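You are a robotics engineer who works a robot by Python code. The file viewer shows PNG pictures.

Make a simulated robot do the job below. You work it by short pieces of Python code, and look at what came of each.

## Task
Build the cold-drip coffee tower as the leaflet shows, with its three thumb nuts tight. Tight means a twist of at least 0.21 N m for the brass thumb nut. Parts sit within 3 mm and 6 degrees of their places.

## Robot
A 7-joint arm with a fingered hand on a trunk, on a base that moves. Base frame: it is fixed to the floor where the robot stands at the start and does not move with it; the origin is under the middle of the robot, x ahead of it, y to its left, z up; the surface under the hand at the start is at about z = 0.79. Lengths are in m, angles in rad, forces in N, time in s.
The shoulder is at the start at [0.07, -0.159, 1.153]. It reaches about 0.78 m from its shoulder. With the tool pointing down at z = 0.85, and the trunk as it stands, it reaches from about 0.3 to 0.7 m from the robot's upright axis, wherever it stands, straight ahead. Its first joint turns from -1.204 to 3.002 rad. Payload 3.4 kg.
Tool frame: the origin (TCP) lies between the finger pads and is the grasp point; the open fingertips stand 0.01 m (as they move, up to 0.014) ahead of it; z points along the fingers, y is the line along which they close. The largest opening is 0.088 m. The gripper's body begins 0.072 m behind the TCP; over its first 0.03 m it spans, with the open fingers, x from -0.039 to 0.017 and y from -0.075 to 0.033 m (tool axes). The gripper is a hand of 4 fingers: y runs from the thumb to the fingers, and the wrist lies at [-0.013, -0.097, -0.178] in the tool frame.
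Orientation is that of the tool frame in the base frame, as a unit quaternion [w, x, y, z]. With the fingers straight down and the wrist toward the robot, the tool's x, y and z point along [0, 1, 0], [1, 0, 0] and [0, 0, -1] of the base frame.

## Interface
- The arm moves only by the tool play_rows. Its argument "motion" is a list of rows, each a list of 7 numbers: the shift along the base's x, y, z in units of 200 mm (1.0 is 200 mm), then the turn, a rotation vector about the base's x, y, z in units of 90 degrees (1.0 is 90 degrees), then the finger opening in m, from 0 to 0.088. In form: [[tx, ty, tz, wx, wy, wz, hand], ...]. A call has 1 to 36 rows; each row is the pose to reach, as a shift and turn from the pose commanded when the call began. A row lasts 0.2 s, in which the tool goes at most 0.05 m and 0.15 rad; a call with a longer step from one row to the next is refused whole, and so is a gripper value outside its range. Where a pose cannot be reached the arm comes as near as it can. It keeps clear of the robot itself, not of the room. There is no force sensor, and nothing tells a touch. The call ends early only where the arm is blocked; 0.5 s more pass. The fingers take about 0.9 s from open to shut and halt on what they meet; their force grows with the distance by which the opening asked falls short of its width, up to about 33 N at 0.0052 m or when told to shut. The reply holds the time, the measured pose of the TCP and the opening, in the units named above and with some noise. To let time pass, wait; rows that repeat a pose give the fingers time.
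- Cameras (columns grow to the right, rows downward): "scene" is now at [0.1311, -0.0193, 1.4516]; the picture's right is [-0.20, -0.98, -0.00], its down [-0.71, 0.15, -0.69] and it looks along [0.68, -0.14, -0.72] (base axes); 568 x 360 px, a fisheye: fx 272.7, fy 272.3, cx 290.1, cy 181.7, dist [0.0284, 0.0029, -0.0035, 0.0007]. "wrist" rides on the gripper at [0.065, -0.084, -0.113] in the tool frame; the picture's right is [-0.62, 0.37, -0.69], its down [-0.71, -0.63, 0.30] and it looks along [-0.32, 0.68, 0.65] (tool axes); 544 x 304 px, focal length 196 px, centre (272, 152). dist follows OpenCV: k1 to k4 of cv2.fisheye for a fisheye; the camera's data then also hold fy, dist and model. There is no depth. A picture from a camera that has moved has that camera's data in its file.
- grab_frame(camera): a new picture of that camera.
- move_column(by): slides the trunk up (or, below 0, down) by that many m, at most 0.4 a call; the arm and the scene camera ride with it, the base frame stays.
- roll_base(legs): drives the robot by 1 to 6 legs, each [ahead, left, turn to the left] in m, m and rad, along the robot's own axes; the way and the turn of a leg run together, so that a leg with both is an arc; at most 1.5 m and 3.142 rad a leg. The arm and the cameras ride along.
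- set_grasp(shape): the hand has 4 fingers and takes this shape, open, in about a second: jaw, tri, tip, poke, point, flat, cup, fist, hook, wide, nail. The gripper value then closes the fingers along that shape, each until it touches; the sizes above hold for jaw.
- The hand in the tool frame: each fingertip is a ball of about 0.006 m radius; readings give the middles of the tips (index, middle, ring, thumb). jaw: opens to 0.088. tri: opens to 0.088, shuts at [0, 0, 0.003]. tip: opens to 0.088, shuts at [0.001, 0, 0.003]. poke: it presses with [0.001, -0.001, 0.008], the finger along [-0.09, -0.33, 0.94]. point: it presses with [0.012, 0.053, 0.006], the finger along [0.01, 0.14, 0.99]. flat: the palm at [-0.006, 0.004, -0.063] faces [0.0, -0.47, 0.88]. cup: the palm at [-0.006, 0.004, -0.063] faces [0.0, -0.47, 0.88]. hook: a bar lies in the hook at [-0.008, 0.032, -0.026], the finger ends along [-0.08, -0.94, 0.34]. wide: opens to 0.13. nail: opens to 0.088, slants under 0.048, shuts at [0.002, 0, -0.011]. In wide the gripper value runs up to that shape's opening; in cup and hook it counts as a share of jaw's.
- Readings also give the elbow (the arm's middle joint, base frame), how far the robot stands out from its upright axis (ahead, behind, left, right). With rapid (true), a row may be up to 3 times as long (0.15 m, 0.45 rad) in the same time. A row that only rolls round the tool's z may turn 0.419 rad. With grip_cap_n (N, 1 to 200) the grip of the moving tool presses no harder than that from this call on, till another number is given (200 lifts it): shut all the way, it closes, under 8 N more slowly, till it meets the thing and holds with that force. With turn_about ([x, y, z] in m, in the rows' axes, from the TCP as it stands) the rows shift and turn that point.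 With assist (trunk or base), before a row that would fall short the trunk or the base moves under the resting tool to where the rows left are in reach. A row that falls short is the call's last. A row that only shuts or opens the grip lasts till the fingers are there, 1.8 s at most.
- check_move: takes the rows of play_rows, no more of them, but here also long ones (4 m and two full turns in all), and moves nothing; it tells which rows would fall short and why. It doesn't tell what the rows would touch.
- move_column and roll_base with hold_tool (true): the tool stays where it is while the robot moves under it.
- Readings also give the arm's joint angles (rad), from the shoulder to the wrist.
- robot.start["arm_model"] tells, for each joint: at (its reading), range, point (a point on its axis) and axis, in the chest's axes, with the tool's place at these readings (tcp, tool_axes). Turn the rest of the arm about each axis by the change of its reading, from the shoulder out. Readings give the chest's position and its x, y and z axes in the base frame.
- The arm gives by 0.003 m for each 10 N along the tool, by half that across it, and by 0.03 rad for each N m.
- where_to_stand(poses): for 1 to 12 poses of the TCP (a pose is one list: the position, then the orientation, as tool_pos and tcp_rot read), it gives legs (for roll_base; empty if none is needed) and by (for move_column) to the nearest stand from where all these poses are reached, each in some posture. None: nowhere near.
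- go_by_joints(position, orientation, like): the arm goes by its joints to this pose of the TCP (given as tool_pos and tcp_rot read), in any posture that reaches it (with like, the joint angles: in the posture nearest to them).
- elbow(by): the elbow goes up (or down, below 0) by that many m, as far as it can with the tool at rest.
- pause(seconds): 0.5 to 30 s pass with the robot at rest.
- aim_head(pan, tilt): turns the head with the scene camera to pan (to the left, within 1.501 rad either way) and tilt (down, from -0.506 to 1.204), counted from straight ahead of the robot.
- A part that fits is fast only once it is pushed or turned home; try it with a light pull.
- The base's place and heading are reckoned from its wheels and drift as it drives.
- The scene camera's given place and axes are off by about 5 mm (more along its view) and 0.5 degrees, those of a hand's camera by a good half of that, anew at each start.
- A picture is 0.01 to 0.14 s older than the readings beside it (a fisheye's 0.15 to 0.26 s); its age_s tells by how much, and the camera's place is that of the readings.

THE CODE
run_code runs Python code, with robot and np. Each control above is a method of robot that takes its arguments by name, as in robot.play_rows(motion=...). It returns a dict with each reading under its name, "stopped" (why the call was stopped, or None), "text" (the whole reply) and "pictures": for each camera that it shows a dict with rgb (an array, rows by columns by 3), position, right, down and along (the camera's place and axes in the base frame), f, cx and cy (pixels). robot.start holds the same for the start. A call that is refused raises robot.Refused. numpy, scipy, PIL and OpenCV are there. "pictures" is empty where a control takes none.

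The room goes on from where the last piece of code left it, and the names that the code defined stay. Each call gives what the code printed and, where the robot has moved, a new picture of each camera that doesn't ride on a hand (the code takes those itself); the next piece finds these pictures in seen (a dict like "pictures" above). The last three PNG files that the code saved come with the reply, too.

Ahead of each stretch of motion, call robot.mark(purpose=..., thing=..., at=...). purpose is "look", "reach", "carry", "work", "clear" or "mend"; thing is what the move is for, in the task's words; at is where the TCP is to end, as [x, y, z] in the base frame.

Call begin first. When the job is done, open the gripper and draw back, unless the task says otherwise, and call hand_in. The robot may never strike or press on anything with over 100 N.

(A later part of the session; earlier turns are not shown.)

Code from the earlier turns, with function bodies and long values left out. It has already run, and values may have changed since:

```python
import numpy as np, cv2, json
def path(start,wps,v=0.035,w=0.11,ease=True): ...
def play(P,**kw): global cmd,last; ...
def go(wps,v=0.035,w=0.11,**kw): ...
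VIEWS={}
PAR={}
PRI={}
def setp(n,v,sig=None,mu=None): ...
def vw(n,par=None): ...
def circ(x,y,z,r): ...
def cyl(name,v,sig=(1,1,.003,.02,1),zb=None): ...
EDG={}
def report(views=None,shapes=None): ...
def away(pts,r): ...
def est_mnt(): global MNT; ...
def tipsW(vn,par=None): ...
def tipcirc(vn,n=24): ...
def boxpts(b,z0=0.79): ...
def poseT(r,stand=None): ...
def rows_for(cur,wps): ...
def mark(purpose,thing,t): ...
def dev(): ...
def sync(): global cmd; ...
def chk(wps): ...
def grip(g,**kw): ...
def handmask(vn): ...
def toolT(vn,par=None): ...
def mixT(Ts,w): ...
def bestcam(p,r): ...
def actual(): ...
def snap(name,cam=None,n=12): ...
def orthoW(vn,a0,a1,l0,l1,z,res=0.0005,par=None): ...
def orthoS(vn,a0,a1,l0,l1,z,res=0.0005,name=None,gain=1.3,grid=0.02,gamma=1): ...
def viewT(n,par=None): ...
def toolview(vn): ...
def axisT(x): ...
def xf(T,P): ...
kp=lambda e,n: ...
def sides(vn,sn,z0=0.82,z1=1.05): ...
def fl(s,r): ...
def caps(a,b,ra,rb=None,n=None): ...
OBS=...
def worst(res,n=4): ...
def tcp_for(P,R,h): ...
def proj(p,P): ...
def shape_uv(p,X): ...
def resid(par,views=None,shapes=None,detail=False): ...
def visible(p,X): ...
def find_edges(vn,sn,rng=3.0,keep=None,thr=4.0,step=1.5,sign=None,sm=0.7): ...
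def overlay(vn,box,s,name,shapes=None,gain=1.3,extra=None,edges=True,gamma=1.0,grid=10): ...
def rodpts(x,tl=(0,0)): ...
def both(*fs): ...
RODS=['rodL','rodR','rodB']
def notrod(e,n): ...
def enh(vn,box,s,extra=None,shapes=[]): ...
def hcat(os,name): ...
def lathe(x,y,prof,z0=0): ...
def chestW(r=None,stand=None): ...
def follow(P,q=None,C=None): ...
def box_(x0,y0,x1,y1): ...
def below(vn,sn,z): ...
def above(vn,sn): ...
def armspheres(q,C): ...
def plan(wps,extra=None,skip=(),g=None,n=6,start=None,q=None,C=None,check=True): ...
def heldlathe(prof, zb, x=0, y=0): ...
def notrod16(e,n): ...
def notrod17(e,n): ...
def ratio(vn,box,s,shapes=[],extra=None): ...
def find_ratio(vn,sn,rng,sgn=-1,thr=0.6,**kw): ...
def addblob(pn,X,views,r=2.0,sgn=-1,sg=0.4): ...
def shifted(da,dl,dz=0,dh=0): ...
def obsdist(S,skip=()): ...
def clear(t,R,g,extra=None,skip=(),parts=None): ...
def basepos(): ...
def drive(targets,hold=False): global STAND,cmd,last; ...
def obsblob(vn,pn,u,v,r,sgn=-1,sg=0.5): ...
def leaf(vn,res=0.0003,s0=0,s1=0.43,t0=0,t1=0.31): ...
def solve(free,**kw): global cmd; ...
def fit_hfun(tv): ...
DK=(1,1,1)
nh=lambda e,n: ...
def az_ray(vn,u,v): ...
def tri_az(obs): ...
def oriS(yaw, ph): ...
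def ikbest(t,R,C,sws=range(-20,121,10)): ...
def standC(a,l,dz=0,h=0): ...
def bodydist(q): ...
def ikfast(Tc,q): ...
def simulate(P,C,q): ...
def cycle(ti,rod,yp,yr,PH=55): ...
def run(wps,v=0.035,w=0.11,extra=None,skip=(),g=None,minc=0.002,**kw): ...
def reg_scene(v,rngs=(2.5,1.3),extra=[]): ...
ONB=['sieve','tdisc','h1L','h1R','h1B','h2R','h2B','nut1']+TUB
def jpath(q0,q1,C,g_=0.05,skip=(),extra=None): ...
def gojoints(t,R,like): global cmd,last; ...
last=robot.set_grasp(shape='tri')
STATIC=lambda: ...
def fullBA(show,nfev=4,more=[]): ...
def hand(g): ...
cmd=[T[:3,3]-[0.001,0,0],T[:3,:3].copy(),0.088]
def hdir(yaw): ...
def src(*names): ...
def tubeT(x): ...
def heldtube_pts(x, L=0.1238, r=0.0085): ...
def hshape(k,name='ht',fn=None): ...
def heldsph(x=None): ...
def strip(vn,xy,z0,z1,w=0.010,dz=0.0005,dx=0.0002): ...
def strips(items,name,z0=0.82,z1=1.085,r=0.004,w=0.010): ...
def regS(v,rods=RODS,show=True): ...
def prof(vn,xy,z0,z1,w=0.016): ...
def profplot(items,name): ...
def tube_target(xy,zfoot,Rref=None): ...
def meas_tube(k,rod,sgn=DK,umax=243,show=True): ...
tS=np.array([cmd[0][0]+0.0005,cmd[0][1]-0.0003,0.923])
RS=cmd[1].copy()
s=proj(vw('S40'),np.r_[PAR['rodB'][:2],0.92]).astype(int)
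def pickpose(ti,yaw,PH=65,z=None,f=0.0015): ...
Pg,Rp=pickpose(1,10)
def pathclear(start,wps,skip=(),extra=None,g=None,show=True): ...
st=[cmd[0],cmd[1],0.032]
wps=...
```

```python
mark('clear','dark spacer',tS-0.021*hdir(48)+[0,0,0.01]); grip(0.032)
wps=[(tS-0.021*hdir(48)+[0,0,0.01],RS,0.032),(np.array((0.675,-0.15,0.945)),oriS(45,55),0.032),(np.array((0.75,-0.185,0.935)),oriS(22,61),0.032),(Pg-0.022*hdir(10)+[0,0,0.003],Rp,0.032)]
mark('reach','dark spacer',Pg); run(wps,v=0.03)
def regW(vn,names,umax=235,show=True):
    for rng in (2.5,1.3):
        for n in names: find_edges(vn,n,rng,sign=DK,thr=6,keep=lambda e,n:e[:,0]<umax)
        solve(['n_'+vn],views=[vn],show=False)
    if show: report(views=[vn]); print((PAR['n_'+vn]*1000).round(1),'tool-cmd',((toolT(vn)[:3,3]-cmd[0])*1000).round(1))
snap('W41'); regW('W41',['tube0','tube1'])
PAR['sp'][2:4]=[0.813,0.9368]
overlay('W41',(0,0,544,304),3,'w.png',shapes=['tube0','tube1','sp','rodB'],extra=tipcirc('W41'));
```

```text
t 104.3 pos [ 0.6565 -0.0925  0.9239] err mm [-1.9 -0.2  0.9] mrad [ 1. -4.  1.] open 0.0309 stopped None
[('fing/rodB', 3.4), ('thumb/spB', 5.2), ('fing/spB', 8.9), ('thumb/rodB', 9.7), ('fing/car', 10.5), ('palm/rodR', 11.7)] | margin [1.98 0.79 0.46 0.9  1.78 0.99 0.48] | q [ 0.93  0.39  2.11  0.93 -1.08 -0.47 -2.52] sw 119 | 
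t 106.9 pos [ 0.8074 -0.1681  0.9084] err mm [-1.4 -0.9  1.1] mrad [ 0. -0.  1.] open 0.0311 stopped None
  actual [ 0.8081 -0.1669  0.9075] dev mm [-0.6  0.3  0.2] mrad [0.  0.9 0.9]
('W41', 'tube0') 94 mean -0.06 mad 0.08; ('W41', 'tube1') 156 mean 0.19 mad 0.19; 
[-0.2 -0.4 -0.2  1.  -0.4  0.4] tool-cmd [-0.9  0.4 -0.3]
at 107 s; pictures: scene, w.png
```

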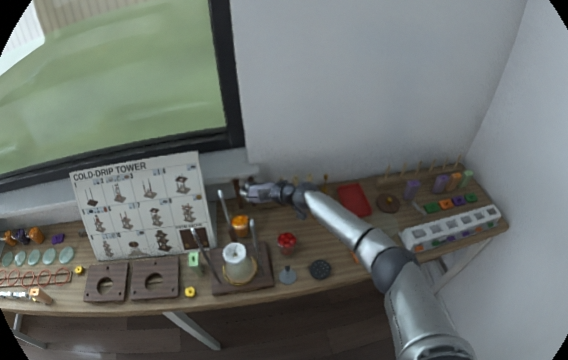

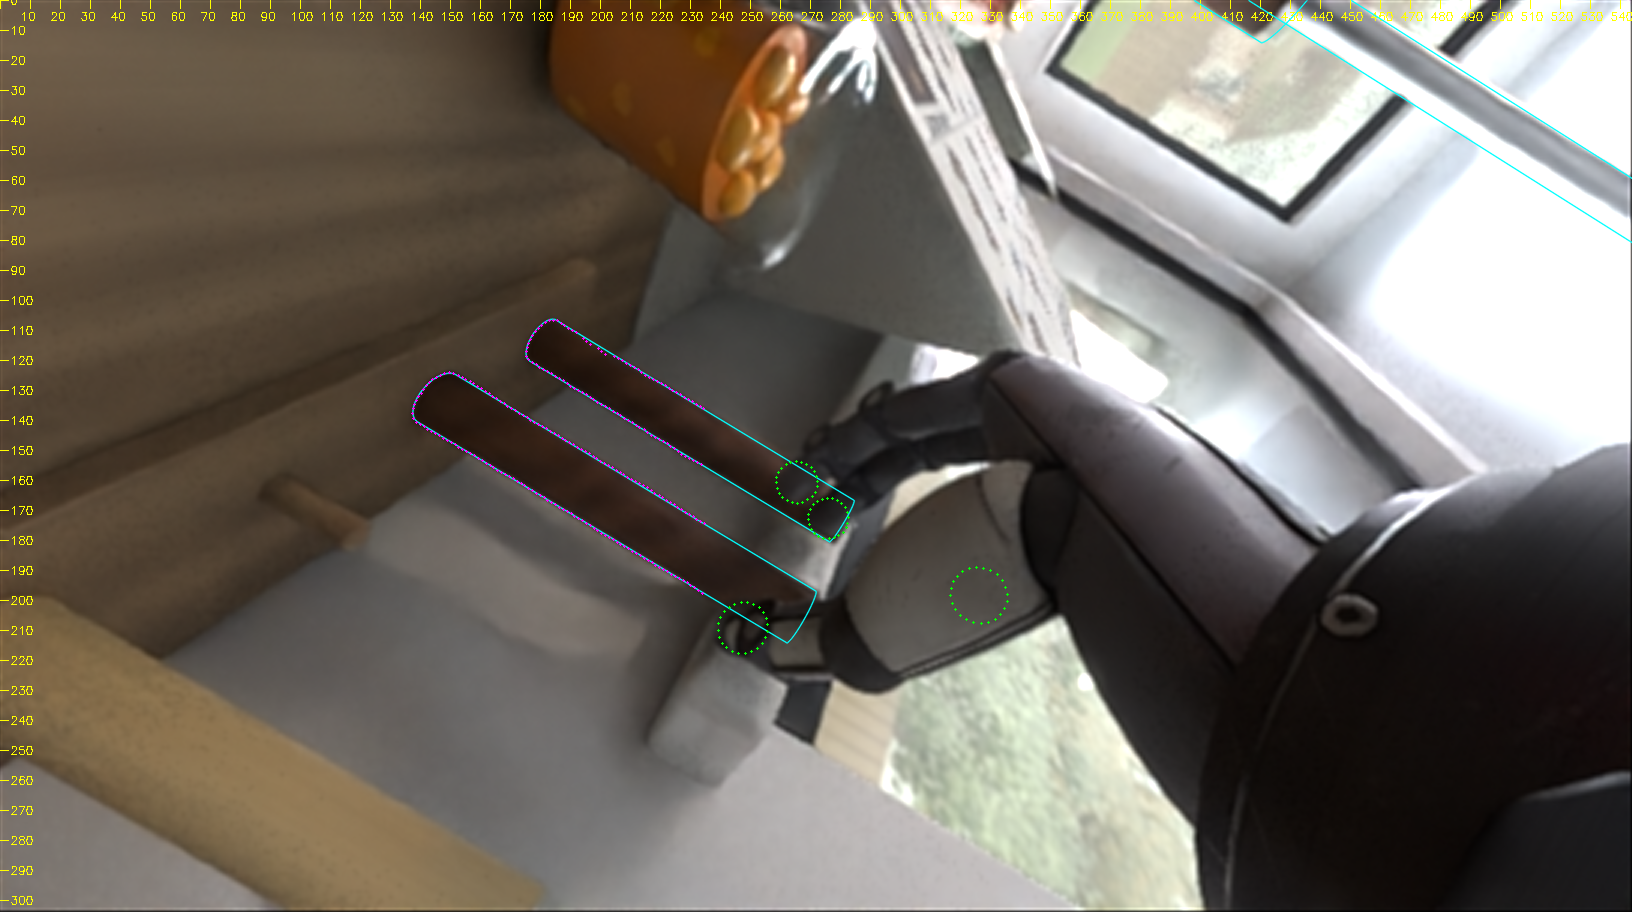

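```python
def cyc(Pg,Rp,rod,yr,db=0.107,zseat=0.813,phr=59):
    rp=PAR[rod][:2]; Rr=oriS(yr,phr); za=1.070+db+0.008
    return [(Pg+[0,0,0.036],Rp,0.),(Pg+[-0.025,-0.004,0.10],oriS(14,63),0.),(np.array([0.735,-0.165,za-0.02]),oriS((14+yr)/2+4,60),0.),(np.r_[(np.array([0.735,-0.165])+2*rp)/3,za+0.012],Rr,0.),(np.r_[rp,za],Rr,0.)],[(np.r_[rp,zseat+db+0.003],Rr,0.)]
for yr in (28,35,42,48):
    a,b=cyc(Pg,Rp,'rodL',yr); print(yr)
    q=plan([(Pg,Rp,0.)]+a,extra=heldsph([0,0,0.107,np.radians(60),0]),skip=('tube1',),g=0.014,n=4,check=False)
    plan(b,start=a[-1],q=q,skip=('tube1','rodL'),g=0.03,n=4)
    print(chk([(Pg,Rp,0.)]+a+b))
```

```text
28
[('held/sill', 4.6), ('thumb/sill', 5.6), ('fing/sill', 7.3), ('held/rodL', 8.4)] | margin [1.27 0.67 0.42 0.43 1.19 1.18 0.34] | q [ 1.7   0.71  1.72  2.08 -1.67 -0.6  -0.91] sw 91 | 
[('thumb/car', 16.2), ('wrist/rodR', 28.2), ('palm/rodR', 45.5), ('arm/rodR', 45.9)] | margin [1.28 1.07 0.86 0.39 0.45 1.42 2.1 ] | q [ 1.08  0.67  1.52  1.92 -2.41 -0.25 -0.84] sw 98 | 
every row is in reach
35
[('held/sill', 4.6), ('thumb/sill', 5.6), ('fing/sill', 7.3), ('held/rodL', 8.4)] | margin [1.34 0.67 0.42 0.49 1.45 1.1  0.34] | q [ 1.63  0.71  1.78  2.02 -1.41 -0.63 -1.24] sw 95 | 
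[('wrist/rodR', 14.2), ('thumb/car', 16.7), ('arm/rodR', 32.9), ('palm/rodR', 35.3)] | margin [1.35 1.07 0.79 0.45 1.13 1.39 1.4 ] | q [ 1.18  0.66  1.44  1.86 -1.63 -0.18 -1.6 ] sw 93 | 
every row is in reach
42
[('held/sill', 4.6), ('thumb/sill', 5.6), ('fing/sill', 7.3), ('held/rodL', 8.4)] | margin [1.42 0.67 0.42 0.57 1.66 1.   0.34] | q [ 1.55  0.69  1.86  1.94 -1.21 -0.71 -1.52] sw 100 | 
[('wrist/rodR', -0.3), ('thumb/car', 17.4), ('arm/rodR', 21.8), ('palm/rodR', 25.7)] | margin [1.43 1.06 0.71 0.53 1.51 1.3  0.91] | q [ 0.99  0.65  1.7   1.78 -1.29 -0.43 -2.09] sw 103 | 
every row is in reach
48
[('held/sill', 4.6), ('thumb/sill', 5.6), ('fing/sill', 7.3), ('held/rodL', 8.4)] | margin [1.47 0.67 0.42 0.65 1.74 0.91 0.34] | q [ 1.49  0.66  1.93  1.87 -1.08 -0.81 -1.7 ] sw 103 | 
[('wrist/rodR', -12.9), ('cam/rodR', 14.0), ('arm/rodR', 14.7), ('palm/rodR', 16.7)] | margin [1.48 1.03 0.65 0.6  1.67 1.2  0.72] | q [ 0.95  0.62  1.78  1.71 -1.16 -0.59 -2.29] sw 107 | 
every row is in reach
at 107 s; pictures: scene
```

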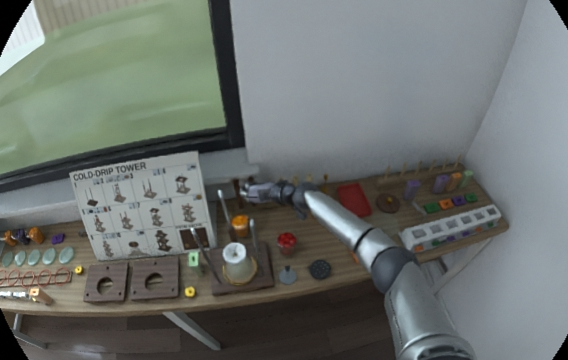

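```python
for yr,phr in((32,59),(32,54),(32,64),(25,59)):
    a,b=cyc(Pg,Rp,'rodL',yr,phr=phr)
    P=path(cmd,[(Pg,Rp,0.)]+a,0.01,0.05); Q,m,em,bd=simulate(P,chestW(),np.array(last['joint angles']))
    P=path(a[-1],b,0.01,0.05); Q2,m,em,bd=simulate(P,chestW(),Q[-1]); print(yr,phr,'body',round(bd,3)); print(Q2[::5].round(2))
```

```text
32 59 body 0.131
[[ 1.65  0.72  1.74  2.05 -1.53 -0.59 -1.1 ]
 [ 1.57  0.73  1.67  2.08 -1.66 -0.51 -1.08]
 [ 1.48  0.73  1.6   2.09 -1.79 -0.43 -1.07]
 [ 1.38  0.73  1.55  2.06 -1.91 -0.36 -1.07]
 [ 1.27  0.71  1.51  2.   -2.01 -0.29 -1.09]
 [ 1.19  0.68  1.46  1.92 -2.06 -0.21 -1.14]]
32 54 body 0.132
[[ 1.68  0.68  1.75  2.   -1.43 -0.67 -1.12]
 [ 1.6   0.7   1.68  2.04 -1.54 -0.59 -1.11]
 [ 1.51  0.71  1.61  2.05 -1.66 -0.51 -1.11]
 [ 1.42  0.7   1.54  2.03 -1.77 -0.43 -1.11]
 [ 1.33  0.69  1.49  1.98 -1.85 -0.35 -1.14]
 [ 1.25  0.66  1.44  1.9  -1.9  -0.27 -1.19]]
32 64 body 0.13
[[ 1.62  0.74  1.73  2.1  -1.64 -0.52 -1.07]
 [ 1.53  0.76  1.67  2.12 -1.79 -0.44 -1.04]
 [ 1.42  0.76  1.62  2.12 -1.94 -0.38 -1.02]
 [ 1.3   0.75  1.58  2.08 -2.07 -0.31 -1.03]
 [ 1.19  0.73  1.55  2.02 -2.16 -0.24 -1.06]
 [ 1.1   0.69  1.51  1.92 -2.21 -0.15 -1.11]]
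25 59 body 0.127
[[ 1.7   0.7   1.7   2.11 -1.8  -0.61 -0.76]
 [ 1.6   0.72  1.64  2.14 -1.99 -0.55 -0.7 ]
 [ 1.47  0.72  1.6   2.15 -2.17 -0.5  -0.66]
 [ 1.34  0.71  1.58  2.12 -2.33 -0.46 -0.64]
 [ 1.2   0.7   1.56  2.06 -2.46 -0.4  -0.64]
 [ 1.08  0.67  1.56  1.97 -2.57 -0.33 -0.66]]
at 107 s; pictures: none, as the robot has not moved
```

```python
go([(Pg,Rp,0.027)],v=0.015); grip(0.0,grip_cap_n=4); dev(); print(last['fingertips'])
snap('W42'); regW('W42',['tube0','tube1'])
T=toolT('W42'); print((np.linalg.inv(T)@np.r_[PAR['tube1'][:2],0.904,1])[:3]*1000)
overlay('W42',(120,60,420,304),5,'w.png',shapes=['tube0','tube1'],extra=tipcirc('W42'));
```

```text
t 107.8 pos [ 0.8291 -0.1646  0.9056] err mm [-1.3 -1.2  1.3] mrad [-1. -1.  2.] open 0.0271 stopped None
t 109.0 pos [ 0.8292 -0.1642  0.9057] err mm [-1.2 -0.8  1.4] mrad [ 0. -0.  1.] open 0.0134 stopped None
  actual [ 0.8308 -0.1631  0.9055] dev mm [0.5 0.3 1.1] mrad [-0.4  0.2  0.3]
[[0.007, 0.0139, 0.0031], [-0.0081, 0.0124, 0.0029], [-0.0212, -0.0061, -0.049], [0.0, -0.0108, 0.0026]]
('W42', 'tube0') 92 mean -0.00 mad 0.35; ('W42', 'tube1') 129 mean 0.15 mad 0.44; 
[-0.2 -0.  -1.1  1.9  0.2  1.9] tool-cmd [-0.3 -0.5  0.7]
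[0.15236744 0.41707487 2.15116671]
at 109 s; pictures: scene, w.png
```

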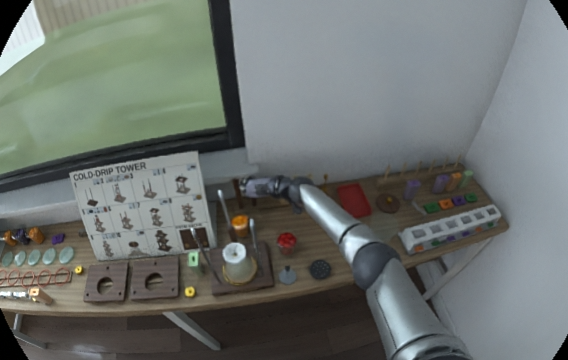

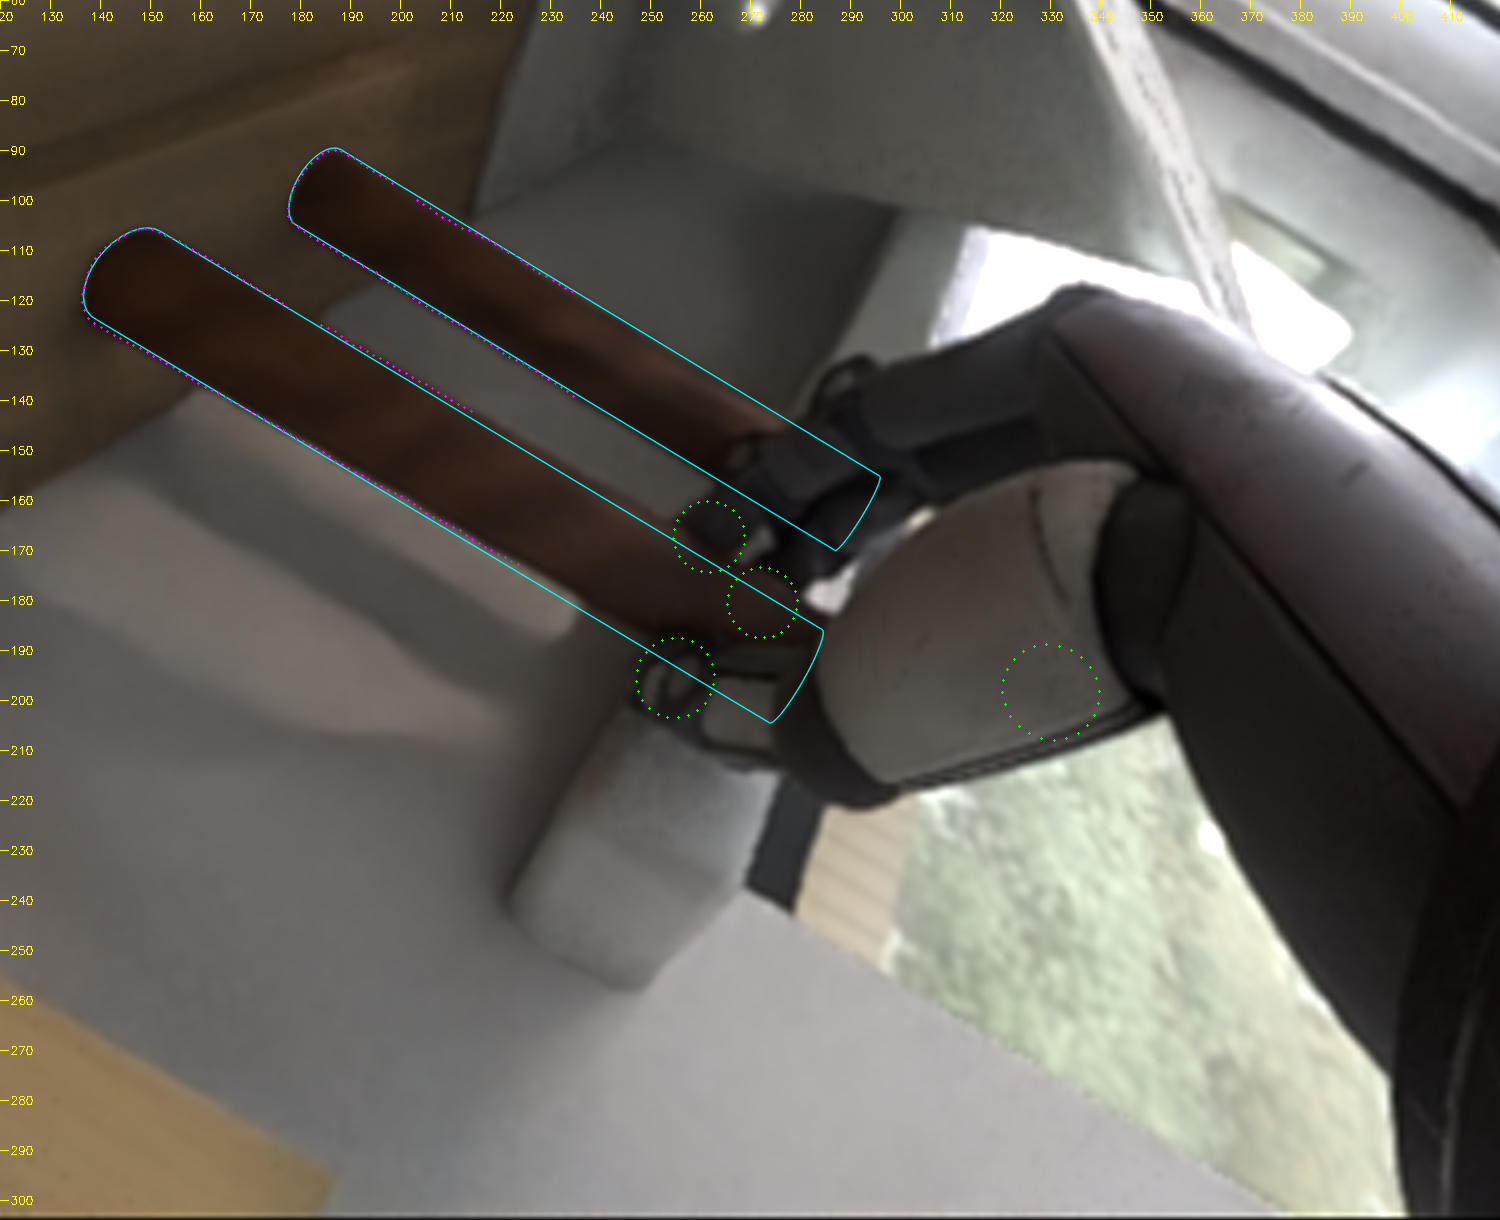

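```python
del OBS['tube1']; ONB.remove('tube1')
a,b=cyc(Pg,Rp,'rodL',32,phr=61,db=0.108)
mark('carry','dark spacer',b[0][0])
run(a,extra=heldsph([0,0,0.108,np.radians(62),0]),g=0.014)
PAR['ht'][:]=[0.002,0.001,0.108,np.radians(61),0]
snap('W43'); toolview('W43'); overlay('W43',(60,60,310,240),6,'w.png',shapes=[hshape(43)]+RODS,gain=1.3); print(last['fingertips'])
```

```text
[('thumb/sill', 5.6), ('held/sill', 6.1), ('fing/sill', 7.3), ('held/rodL', 9.4), ('fing/tube0', 11.0), ('held/table', 13.3)] | margin [1.3  0.68 0.43 0.45 1.32 1.14 0.35] | q [ 1.66  0.73  1.73  2.07 -1.55 -0.57 -1.09] sw 93 | 
t 112.7 pos [ 0.5672 -0.0336  1.1896] err mm [-2.3 -1.6  3.6] mrad [ 2. -2.  6.] open 0.0124 stopped None
  actual [ 0.5679 -0.0322  1.1891] dev mm [-1.6 -0.2  3.1] mrad [-0.3  0.3  5.9]
[[0.007, 0.0139, 0.0031], [-0.0079, 0.0116, 0.0029], [-0.0205, -0.0051, -0.0514], [0.0016, -0.0117, 0.0025]]
at 113 s; pictures: scene, w.png
```

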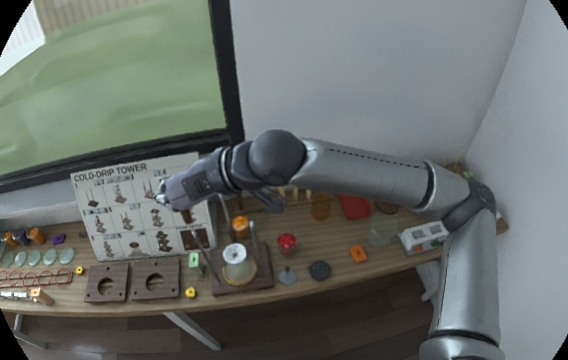

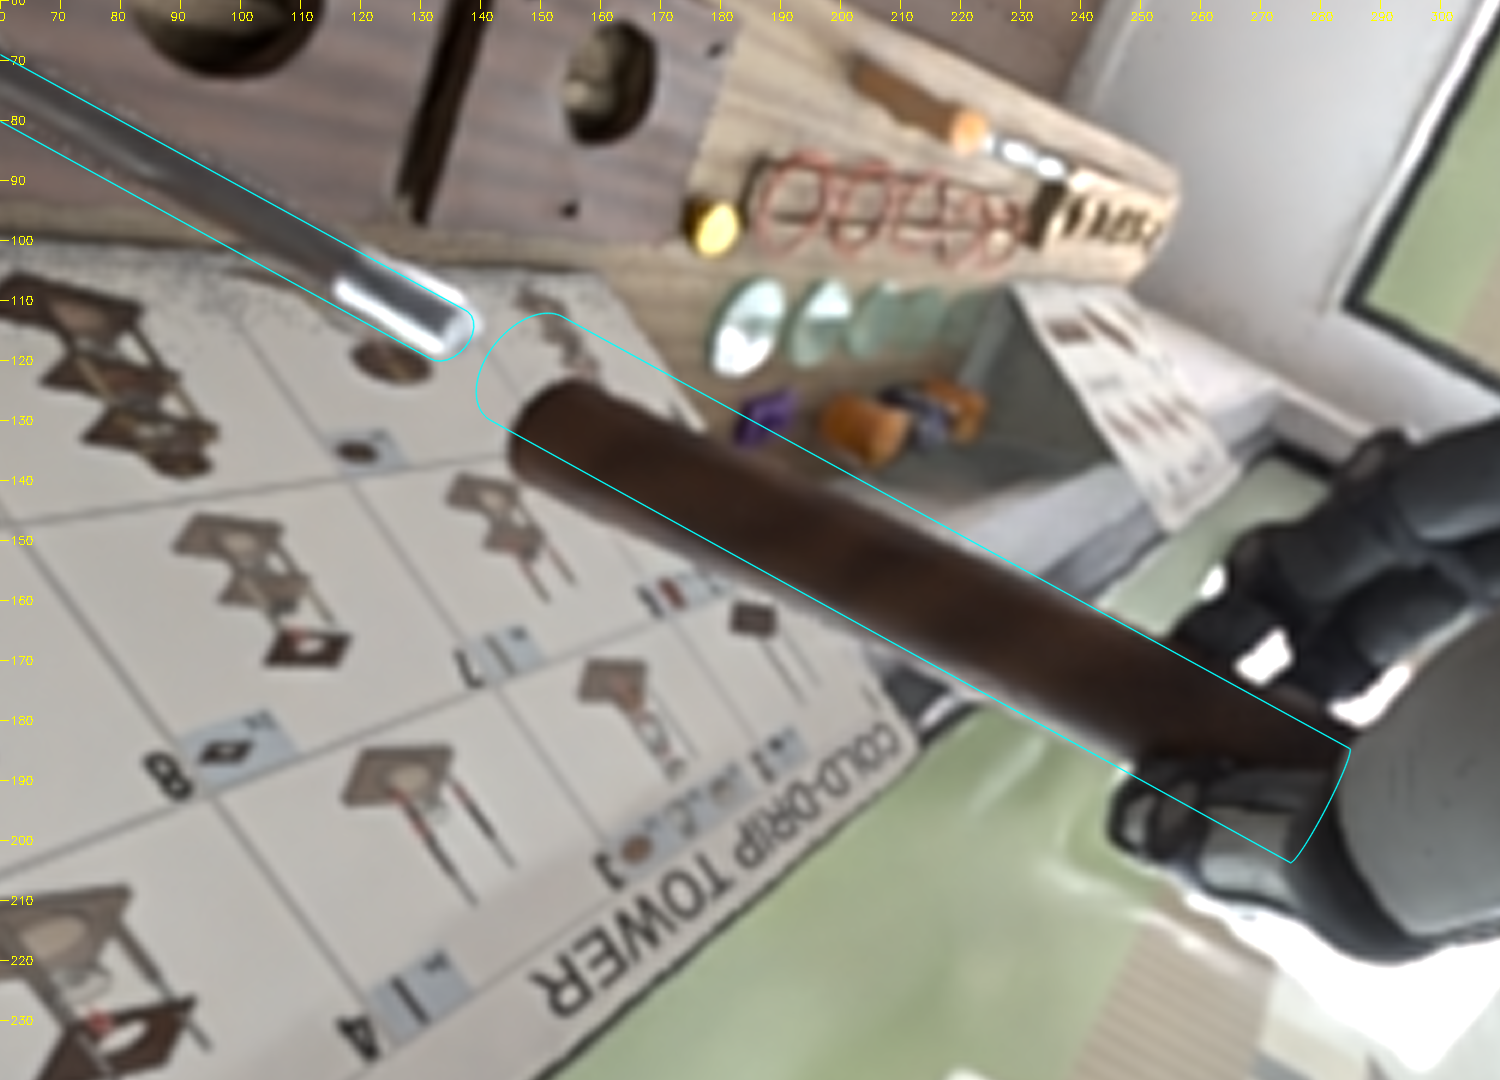

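```python
PAR['ht'][:]=[0.001,0.001,0.105,np.radians(53.5),0]
def meas_tube(k,rod,sgn=DK,umax=243,show=True,dbs=0.001,new=True):
    wn,sn_='W%d'%k,'S%d'%k
    if new: snap(wn); snap(sn_)
    tv=toolview(wn); hs=hshape(k)
    for q in list(EDG):
        if q[1].startswith('ht'): del EDG[q]
    PRI['ht'][0][:]=PAR['ht']; PRI['ht'][1][:]=[.001,.0007,dbs,.3,.1]
    for rng in (5,2.5,1.3):
        find_edges(tv,'ht',rng,sign=sgn,thr=6,keep=lambda e,n:e[:,0]<umax); solve(['ht'],views=[tv],show=False)
    regS(sn_,show=False); report(views=[tv])
    return show_tube(k,rod)
def show_tube(k,rod):
    wn,sn_='W%d'%k,'S%d'%k; hs=hshape(k)
    c,dn,_=heldtube_pts(PAR['ht']); T=toolT(wn); B=xf(T,c+dn*PAR['ht'][2]); d=T[:3,:3]@dn; print('ht',PAR['ht'][:3].round(4),np.degrees(PAR['ht'][3:]).round(2),'foot-rod mm',((B-np.r_[PAR[rod][:2],PAR[rod][3]])*1000).round(2),'dir',d.round(3),last['fingertips'])
    xy=PAR[rod][:2]; B2=B-0.009*d
    print('az',[round(strip(v,xy,1.0,1.001)[2]) for v in (sn_,wn)])
    profplot([(sn_,xy,1.03,1.05,.004),(sn_,B2[:2],B[2]+0.003,B[2]+0.015,.0085),(wn,xy,1.03,1.05,.004),(wn,B2[:2],B[2]+0.003,B[2]+0.015,.0085)],'p.png')
    u=proj(vw(wn),B).astype(int); s=proj(vw(sn_),B).astype(int)
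    hcat([overlay(wn,(u[0]-50,u[1]-38,u[0]+50,u[1]+37),10,None,shapes=[hs,rod],gain=1.2,edges=False),overlay(sn_,(s[0]-20,s[1]-22,s[0]+20,s[1]+20),18,None,shapes=[hs,rod],gain=1.3)],'w.png')
    return B
B=meas_tube(43,'rodL',dbs=0.002); dev(); print(last['chest'] if 'chest' in last else list(last))
```

```text
('T43', 'ht') 145 mean -0.12 mad 0.23; 
ht [-1.000e-04  2.500e-03  1.078e-01] [52.73 -0.17] foot-rod mm [10.23  9.92 12.39] dir [ 0.123  0.074 -0.99 ] [[0.007, 0.0139, 0.0031], [-0.0079, 0.0116, 0.0029], [-0.0205, -0.0051, -0.0514], [0.0016, -0.0117, 0.0025]]
az [22, 65]
  actual [ 0.5679 -0.0322  1.1891] dev mm [-1.6 -0.2  3.1] mrad [-0.3  0.3  5.9]
['stopped', 'text', 'time', 'tool_pos', 'tcp_rot', 'opening', 'shape', 'fingertips', 'joint angles', 'elbow', "joints allow a turn about the tool's z of", 'trunk travel left (down, up)', 'robot x, y, heading', 'stands out', 'chest position', 'chest axes', 'head pan, tilt', 'pictures']
at 113 s; pictures: p.png, w.png
```

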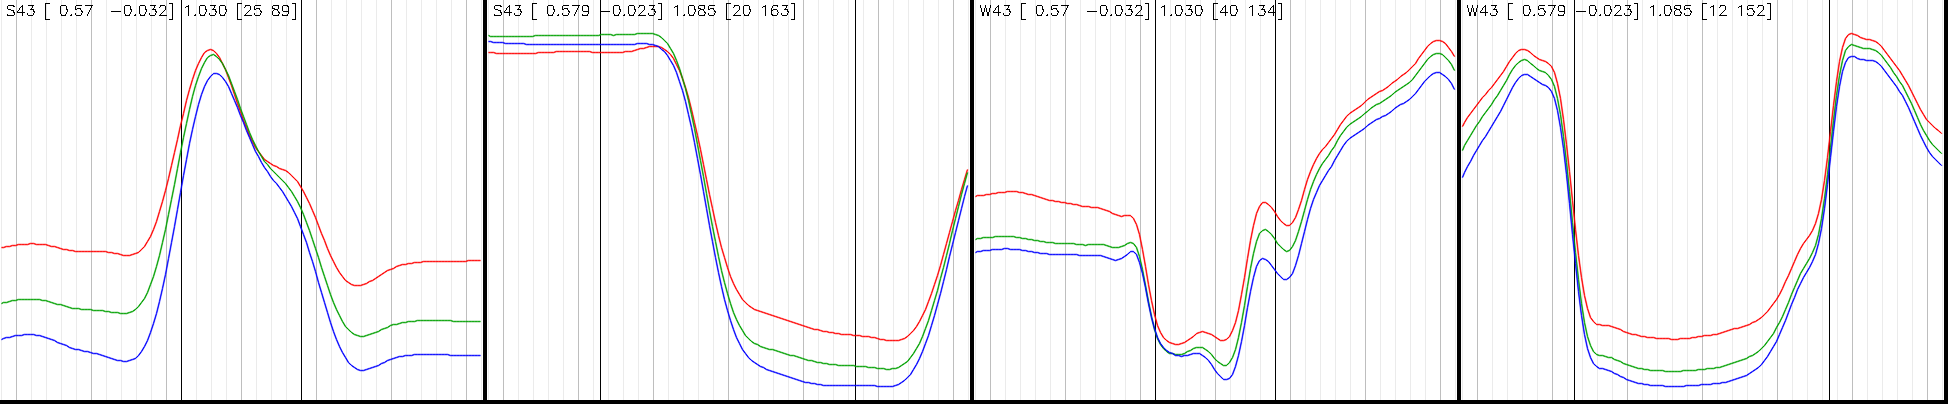

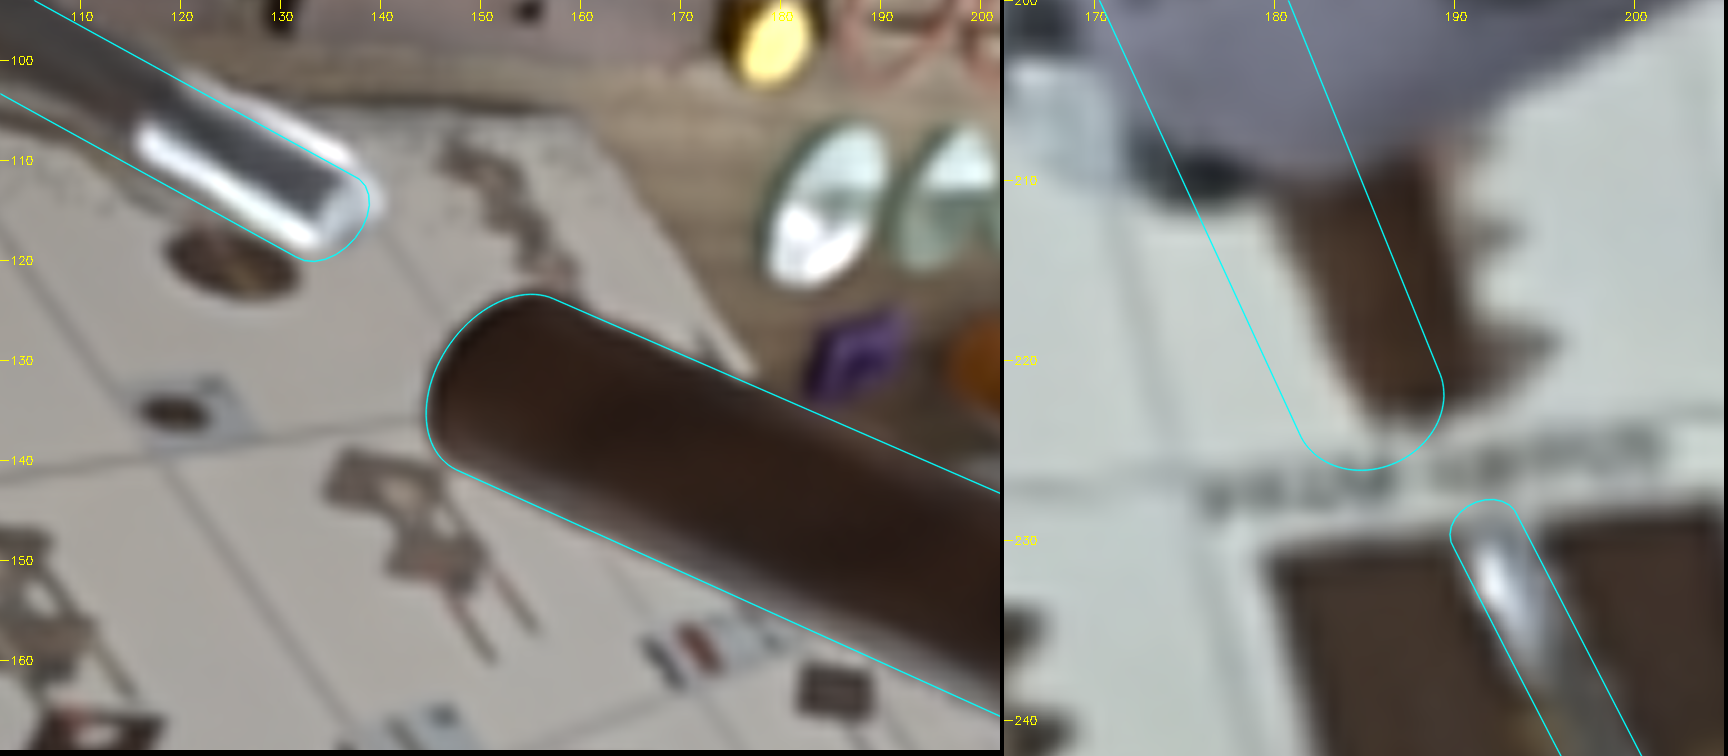

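```python
for cam in ('scene','wrist','scene'):
    r=robot.grab_frame(camera=cam); p=r['pictures'][cam]; print(cam,{k:v for k,v in p.items() if k not in('rgb',)},{k:v for k,v in r.items() if k not in('pictures',)})
print(VIEWS['S43'].get('age_s'),VIEWS['S38'].get('age_s'),VIEWS['S37'].get('age_s'))
print(last['time'],last['chest position'],last['trunk travel left (down, up)'],last['joint angles'])
snap('S44'); VIEWS['W44']=VIEWS['W43']; setp('n_W44',[0]*6,[.0004]*3+[.0012]*3); regS('S44')
hcat([overlay(v,(140,165,230,250),10,None,shapes=['ht@43','rodL'],gain=1.3,extra=tipcirc('W43')) for v in('S43','S44')],'w.png')
```

```text
scene {'position': array([ 0.1811, -0.2312,  1.509 ]), 'right': array([-5.110e-01, -8.596e-01, -8.000e-04]), 'down': array([-0.622 ,  0.3704, -0.6898]), 'along': array([ 0.5932, -0.352 , -0.724 ]), 'f': 272.7, 'cx': 290.1, 'cy': 181.7, 'fy': 272.3, 'dist': array([ 0.0284,  0.0029, -0.0035,  0.0007]), 'model': 'fisheye', 'age_s': 0.233} {'stopped': None, 'text': 'taken', 'taken': ''}
wrist {'position': array([ 0.4254, -0.3257,  1.1865]), 'right': array([-0.3848,  0.2847,  0.8779]), 'down': array([ 0.7451, -0.4655,  0.4776]), 'along': array([ 0.5447,  0.838 , -0.033 ]), 'f': 196.0, 'cx': 272.0, 'cy': 152.0, 'age_s': 0.03} {'stopped': None, 'text': 'taken', 'taken': ''}
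scene {'position': array([ 0.1811, -0.2312,  1.509 ]), 'right': array([-5.110e-01, -8.596e-01, -8.000e-04]), 'down': array([-0.622 ,  0.3704, -0.6898]), 'along': array([ 0.5932, -0.352 , -0.724 ]), 'f': 272.7, 'cx': 290.1, 'cy': 181.7, 'fy': 272.3, 'dist': array([ 0.0284,  0.0029, -0.0035,  0.0007]), 'model': 'fisheye', 'age_s': 0.233} {'stopped': None, 'text': 'taken', 'taken': ''}
0.233 0.243 0.244
112.7 [0.0632, -0.172, 1.2099] [-0.829, 0.011] [1.585, 0.716, 1.812, 2.072, -1.583, -0.618, -1.096]
('S44', 'sieve') 44 mean 0.10 mad 0.14; ('S44', 'tube0') 28 mean -0.07 mad 0.20; ('S44', 'h1L') 2 [-0.2 -0.2]; ('S44', 'h1R') 2 [-0.1  0.1]; ('S44', 'h1B') 2 [-0.1  0. ]; ('S44', 'h2R') 2 [-0.4  0.1]; ('S44', 'h2B') 2 [-0.3  0.2]; ('S44', 'nut1') 2 [ 0.4 -0.2]; 
[-0.0003 -0.      0.0001  0.0004 -0.0021  0.0002]
at 113 s; pictures: w.png
```

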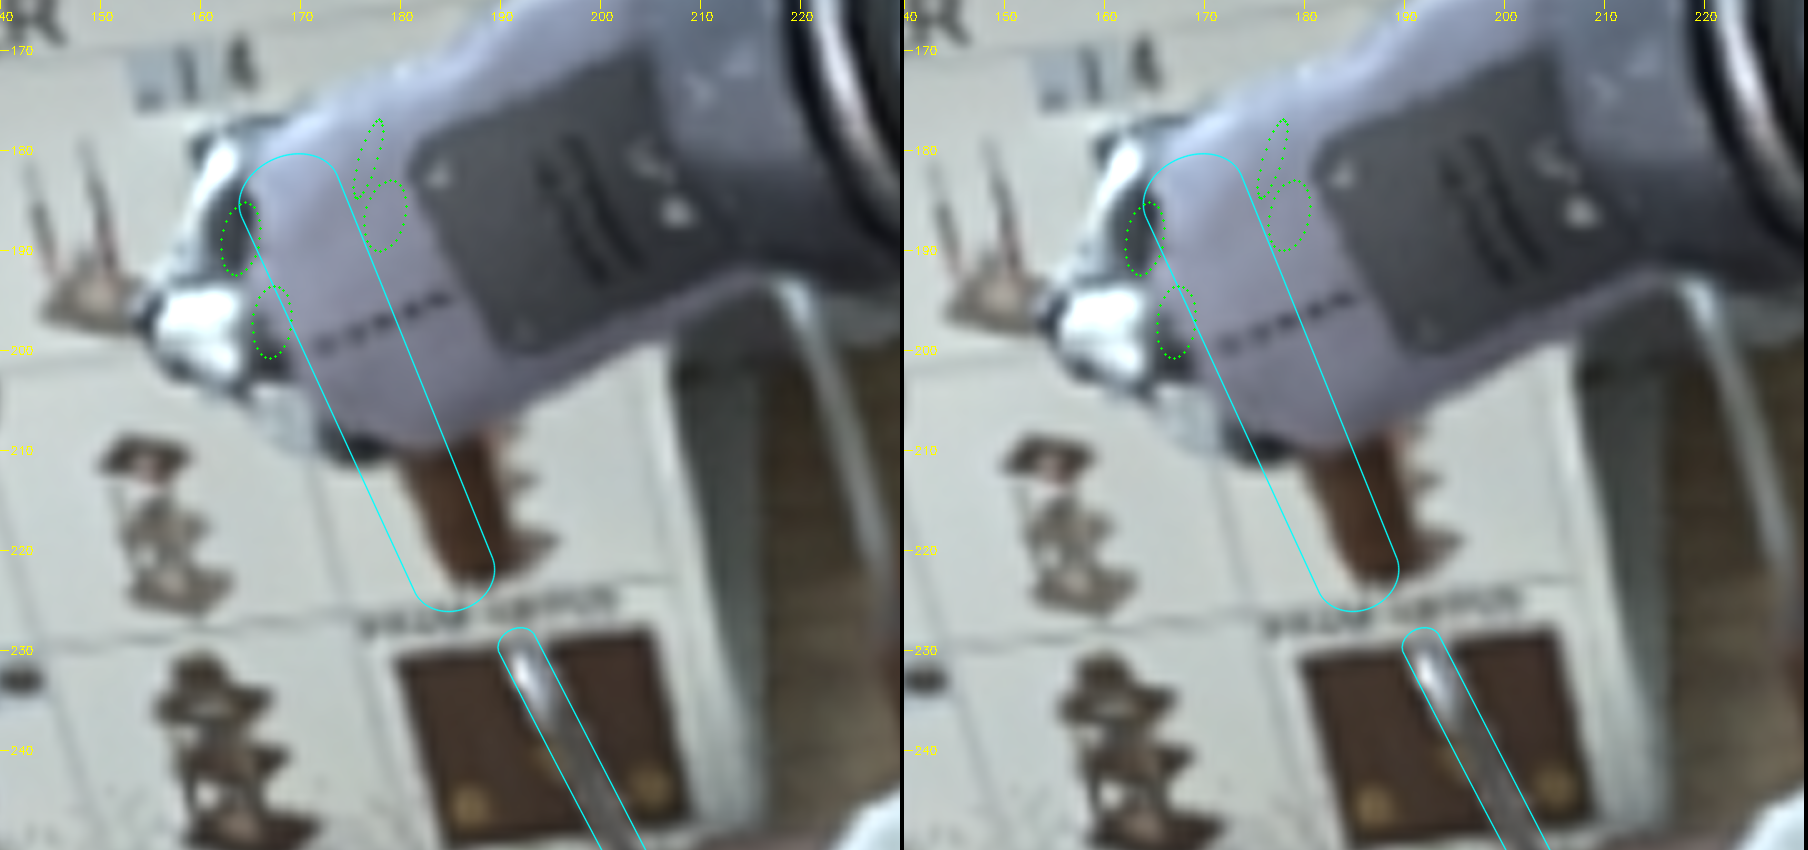

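```python
t,R=tube_target(PAR['rodL'][:2],1.0745); print(t,t-cmd[0])
P=path(cmd,[(t,R,0.0)],0.01,0.08); play(P+[P[-1]]); dev()
B=meas_tube(45,'rodL')
```

```text
[ 0.57088664 -0.03410963  1.18226845] [ 0.00138664 -0.00210963 -0.00373155]
t 113.6 pos [ 0.5695 -0.0351  1.1836] err mm [-1.3 -1.   1.3] mrad [ 0. -3.  6.] open 0.0101 stopped None
  actual [ 0.5701 -0.0341  1.1838] dev mm [-0.8  0.   1.5] mrad [-0.1 -1.8  6. ]
('T45', 'ht') 139 mean 0.07 mad 0.15; 
ht [0.0008 0.002  0.1078] [54.94 -0.58] foot-rod mm [-2.69 -2.83  6.  ] dir [-0.027 -0.027 -0.999] [[0.007, 0.0139, 0.0031], [-0.0086, 0.0126, 0.0029], [-0.0205, -0.0051, -0.0514], [0.0016, -0.0117, 0.0025]]
az [22, 67]
at 114 s; pictures: scene, p.png, w.png
```

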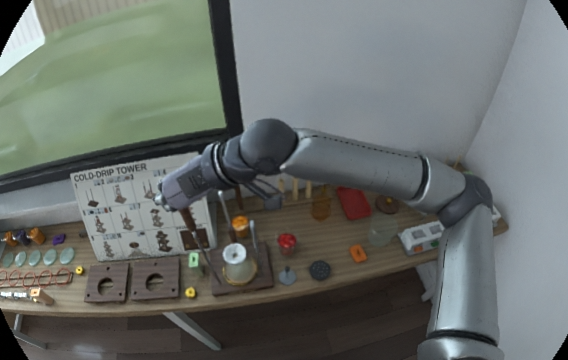

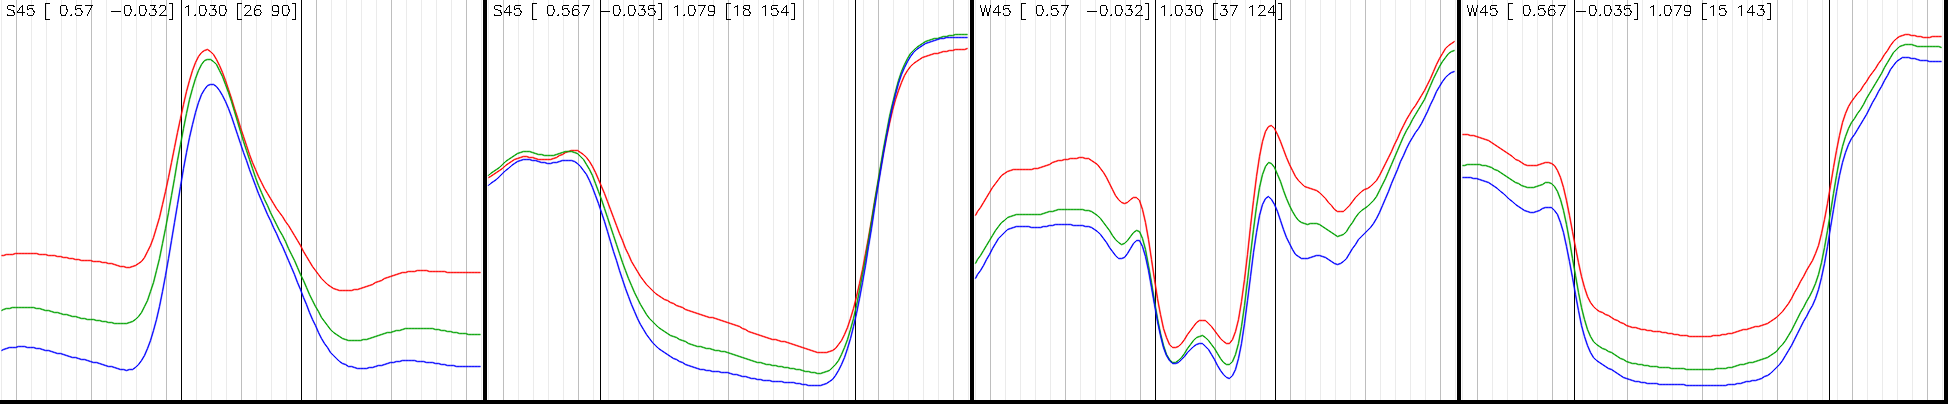

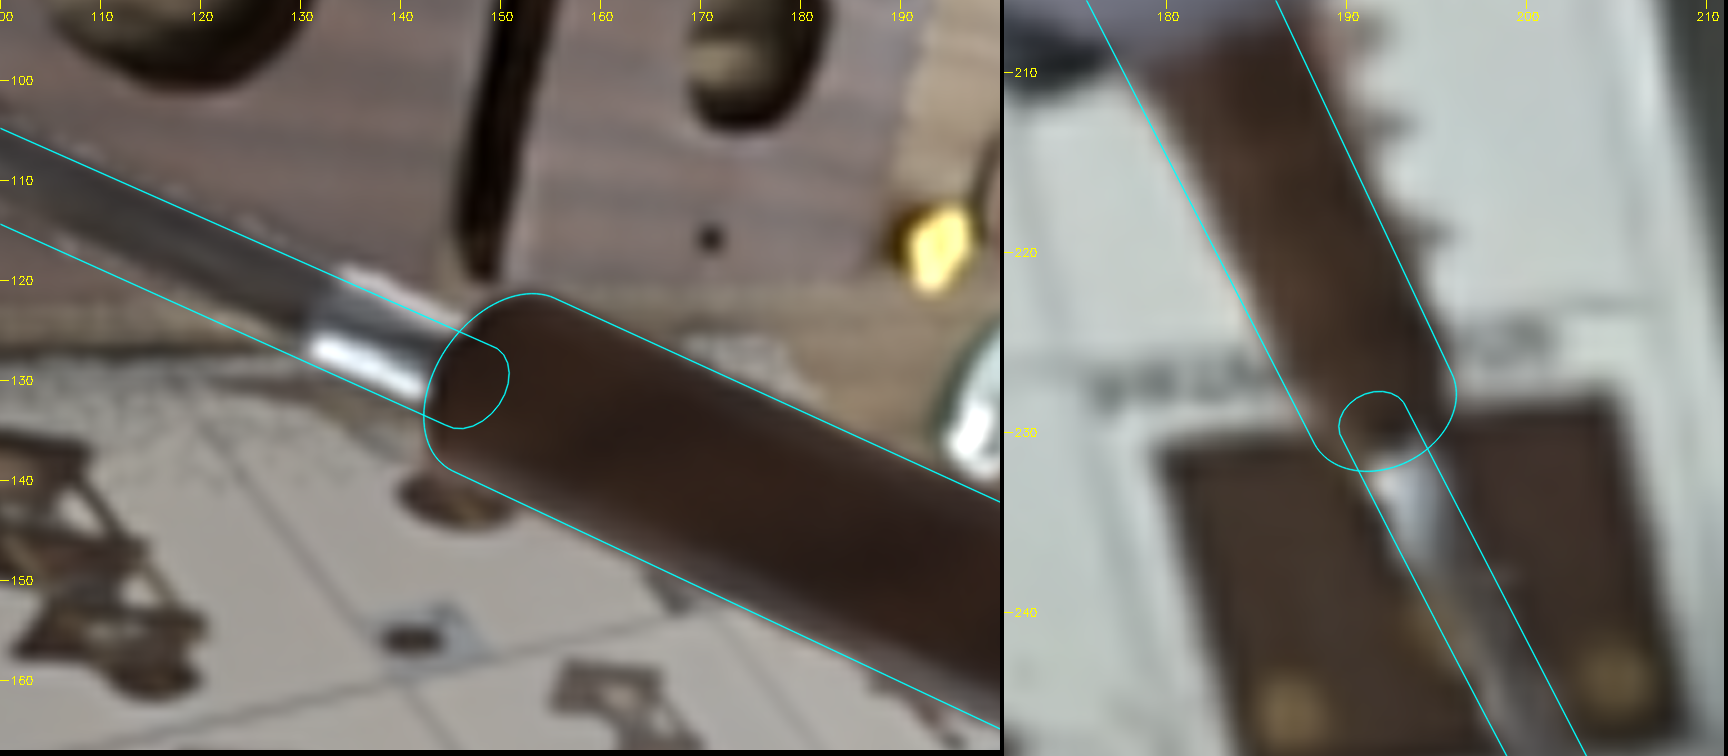

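```python
t0=cmd[0].copy(); d=np.array([0.0027,0.0037,0])
play([(t0+0.8*d+[0,0,-0.001],cmd[1],0.0),(t0+d+[0,0,-0.003],cmd[1],0.0),(t0+d+[0,0,-0.006],cmd[1],0.0),(t0+d+[0,0,-0.009],cmd[1],0.0),(t0+d+[0,0,-0.0125],cmd[1],0.0)]); dev()
B=meas_tube(46,'rodL')
```

```text
t 115.0 pos [ 0.5717 -0.0311  1.1706] err mm [-1.9 -0.7  0.8] mrad [ 0. -3.  6.] open 0.0101 stopped None
  actual [ 0.5729 -0.0301  1.1705] dev mm [-0.7  0.3  0.7] mrad [-0.6 -1.7  5.1]
('T46', 'ht') 133 mean 0.02 mad 0.15; 
ht [0.0012 0.002  0.108 ] [55.56 -0.41] foot-rod mm [-0.72  0.9  -7.38] dir [-0.038 -0.03  -0.999] [[0.007, 0.0139, 0.0031], [-0.0086, 0.0126, 0.0029], [-0.0205, -0.0051, -0.0514], [0.0016, -0.0117, 0.0025]]
az [22, 67]
at 115 s; pictures: scene, p.png, w.png
```

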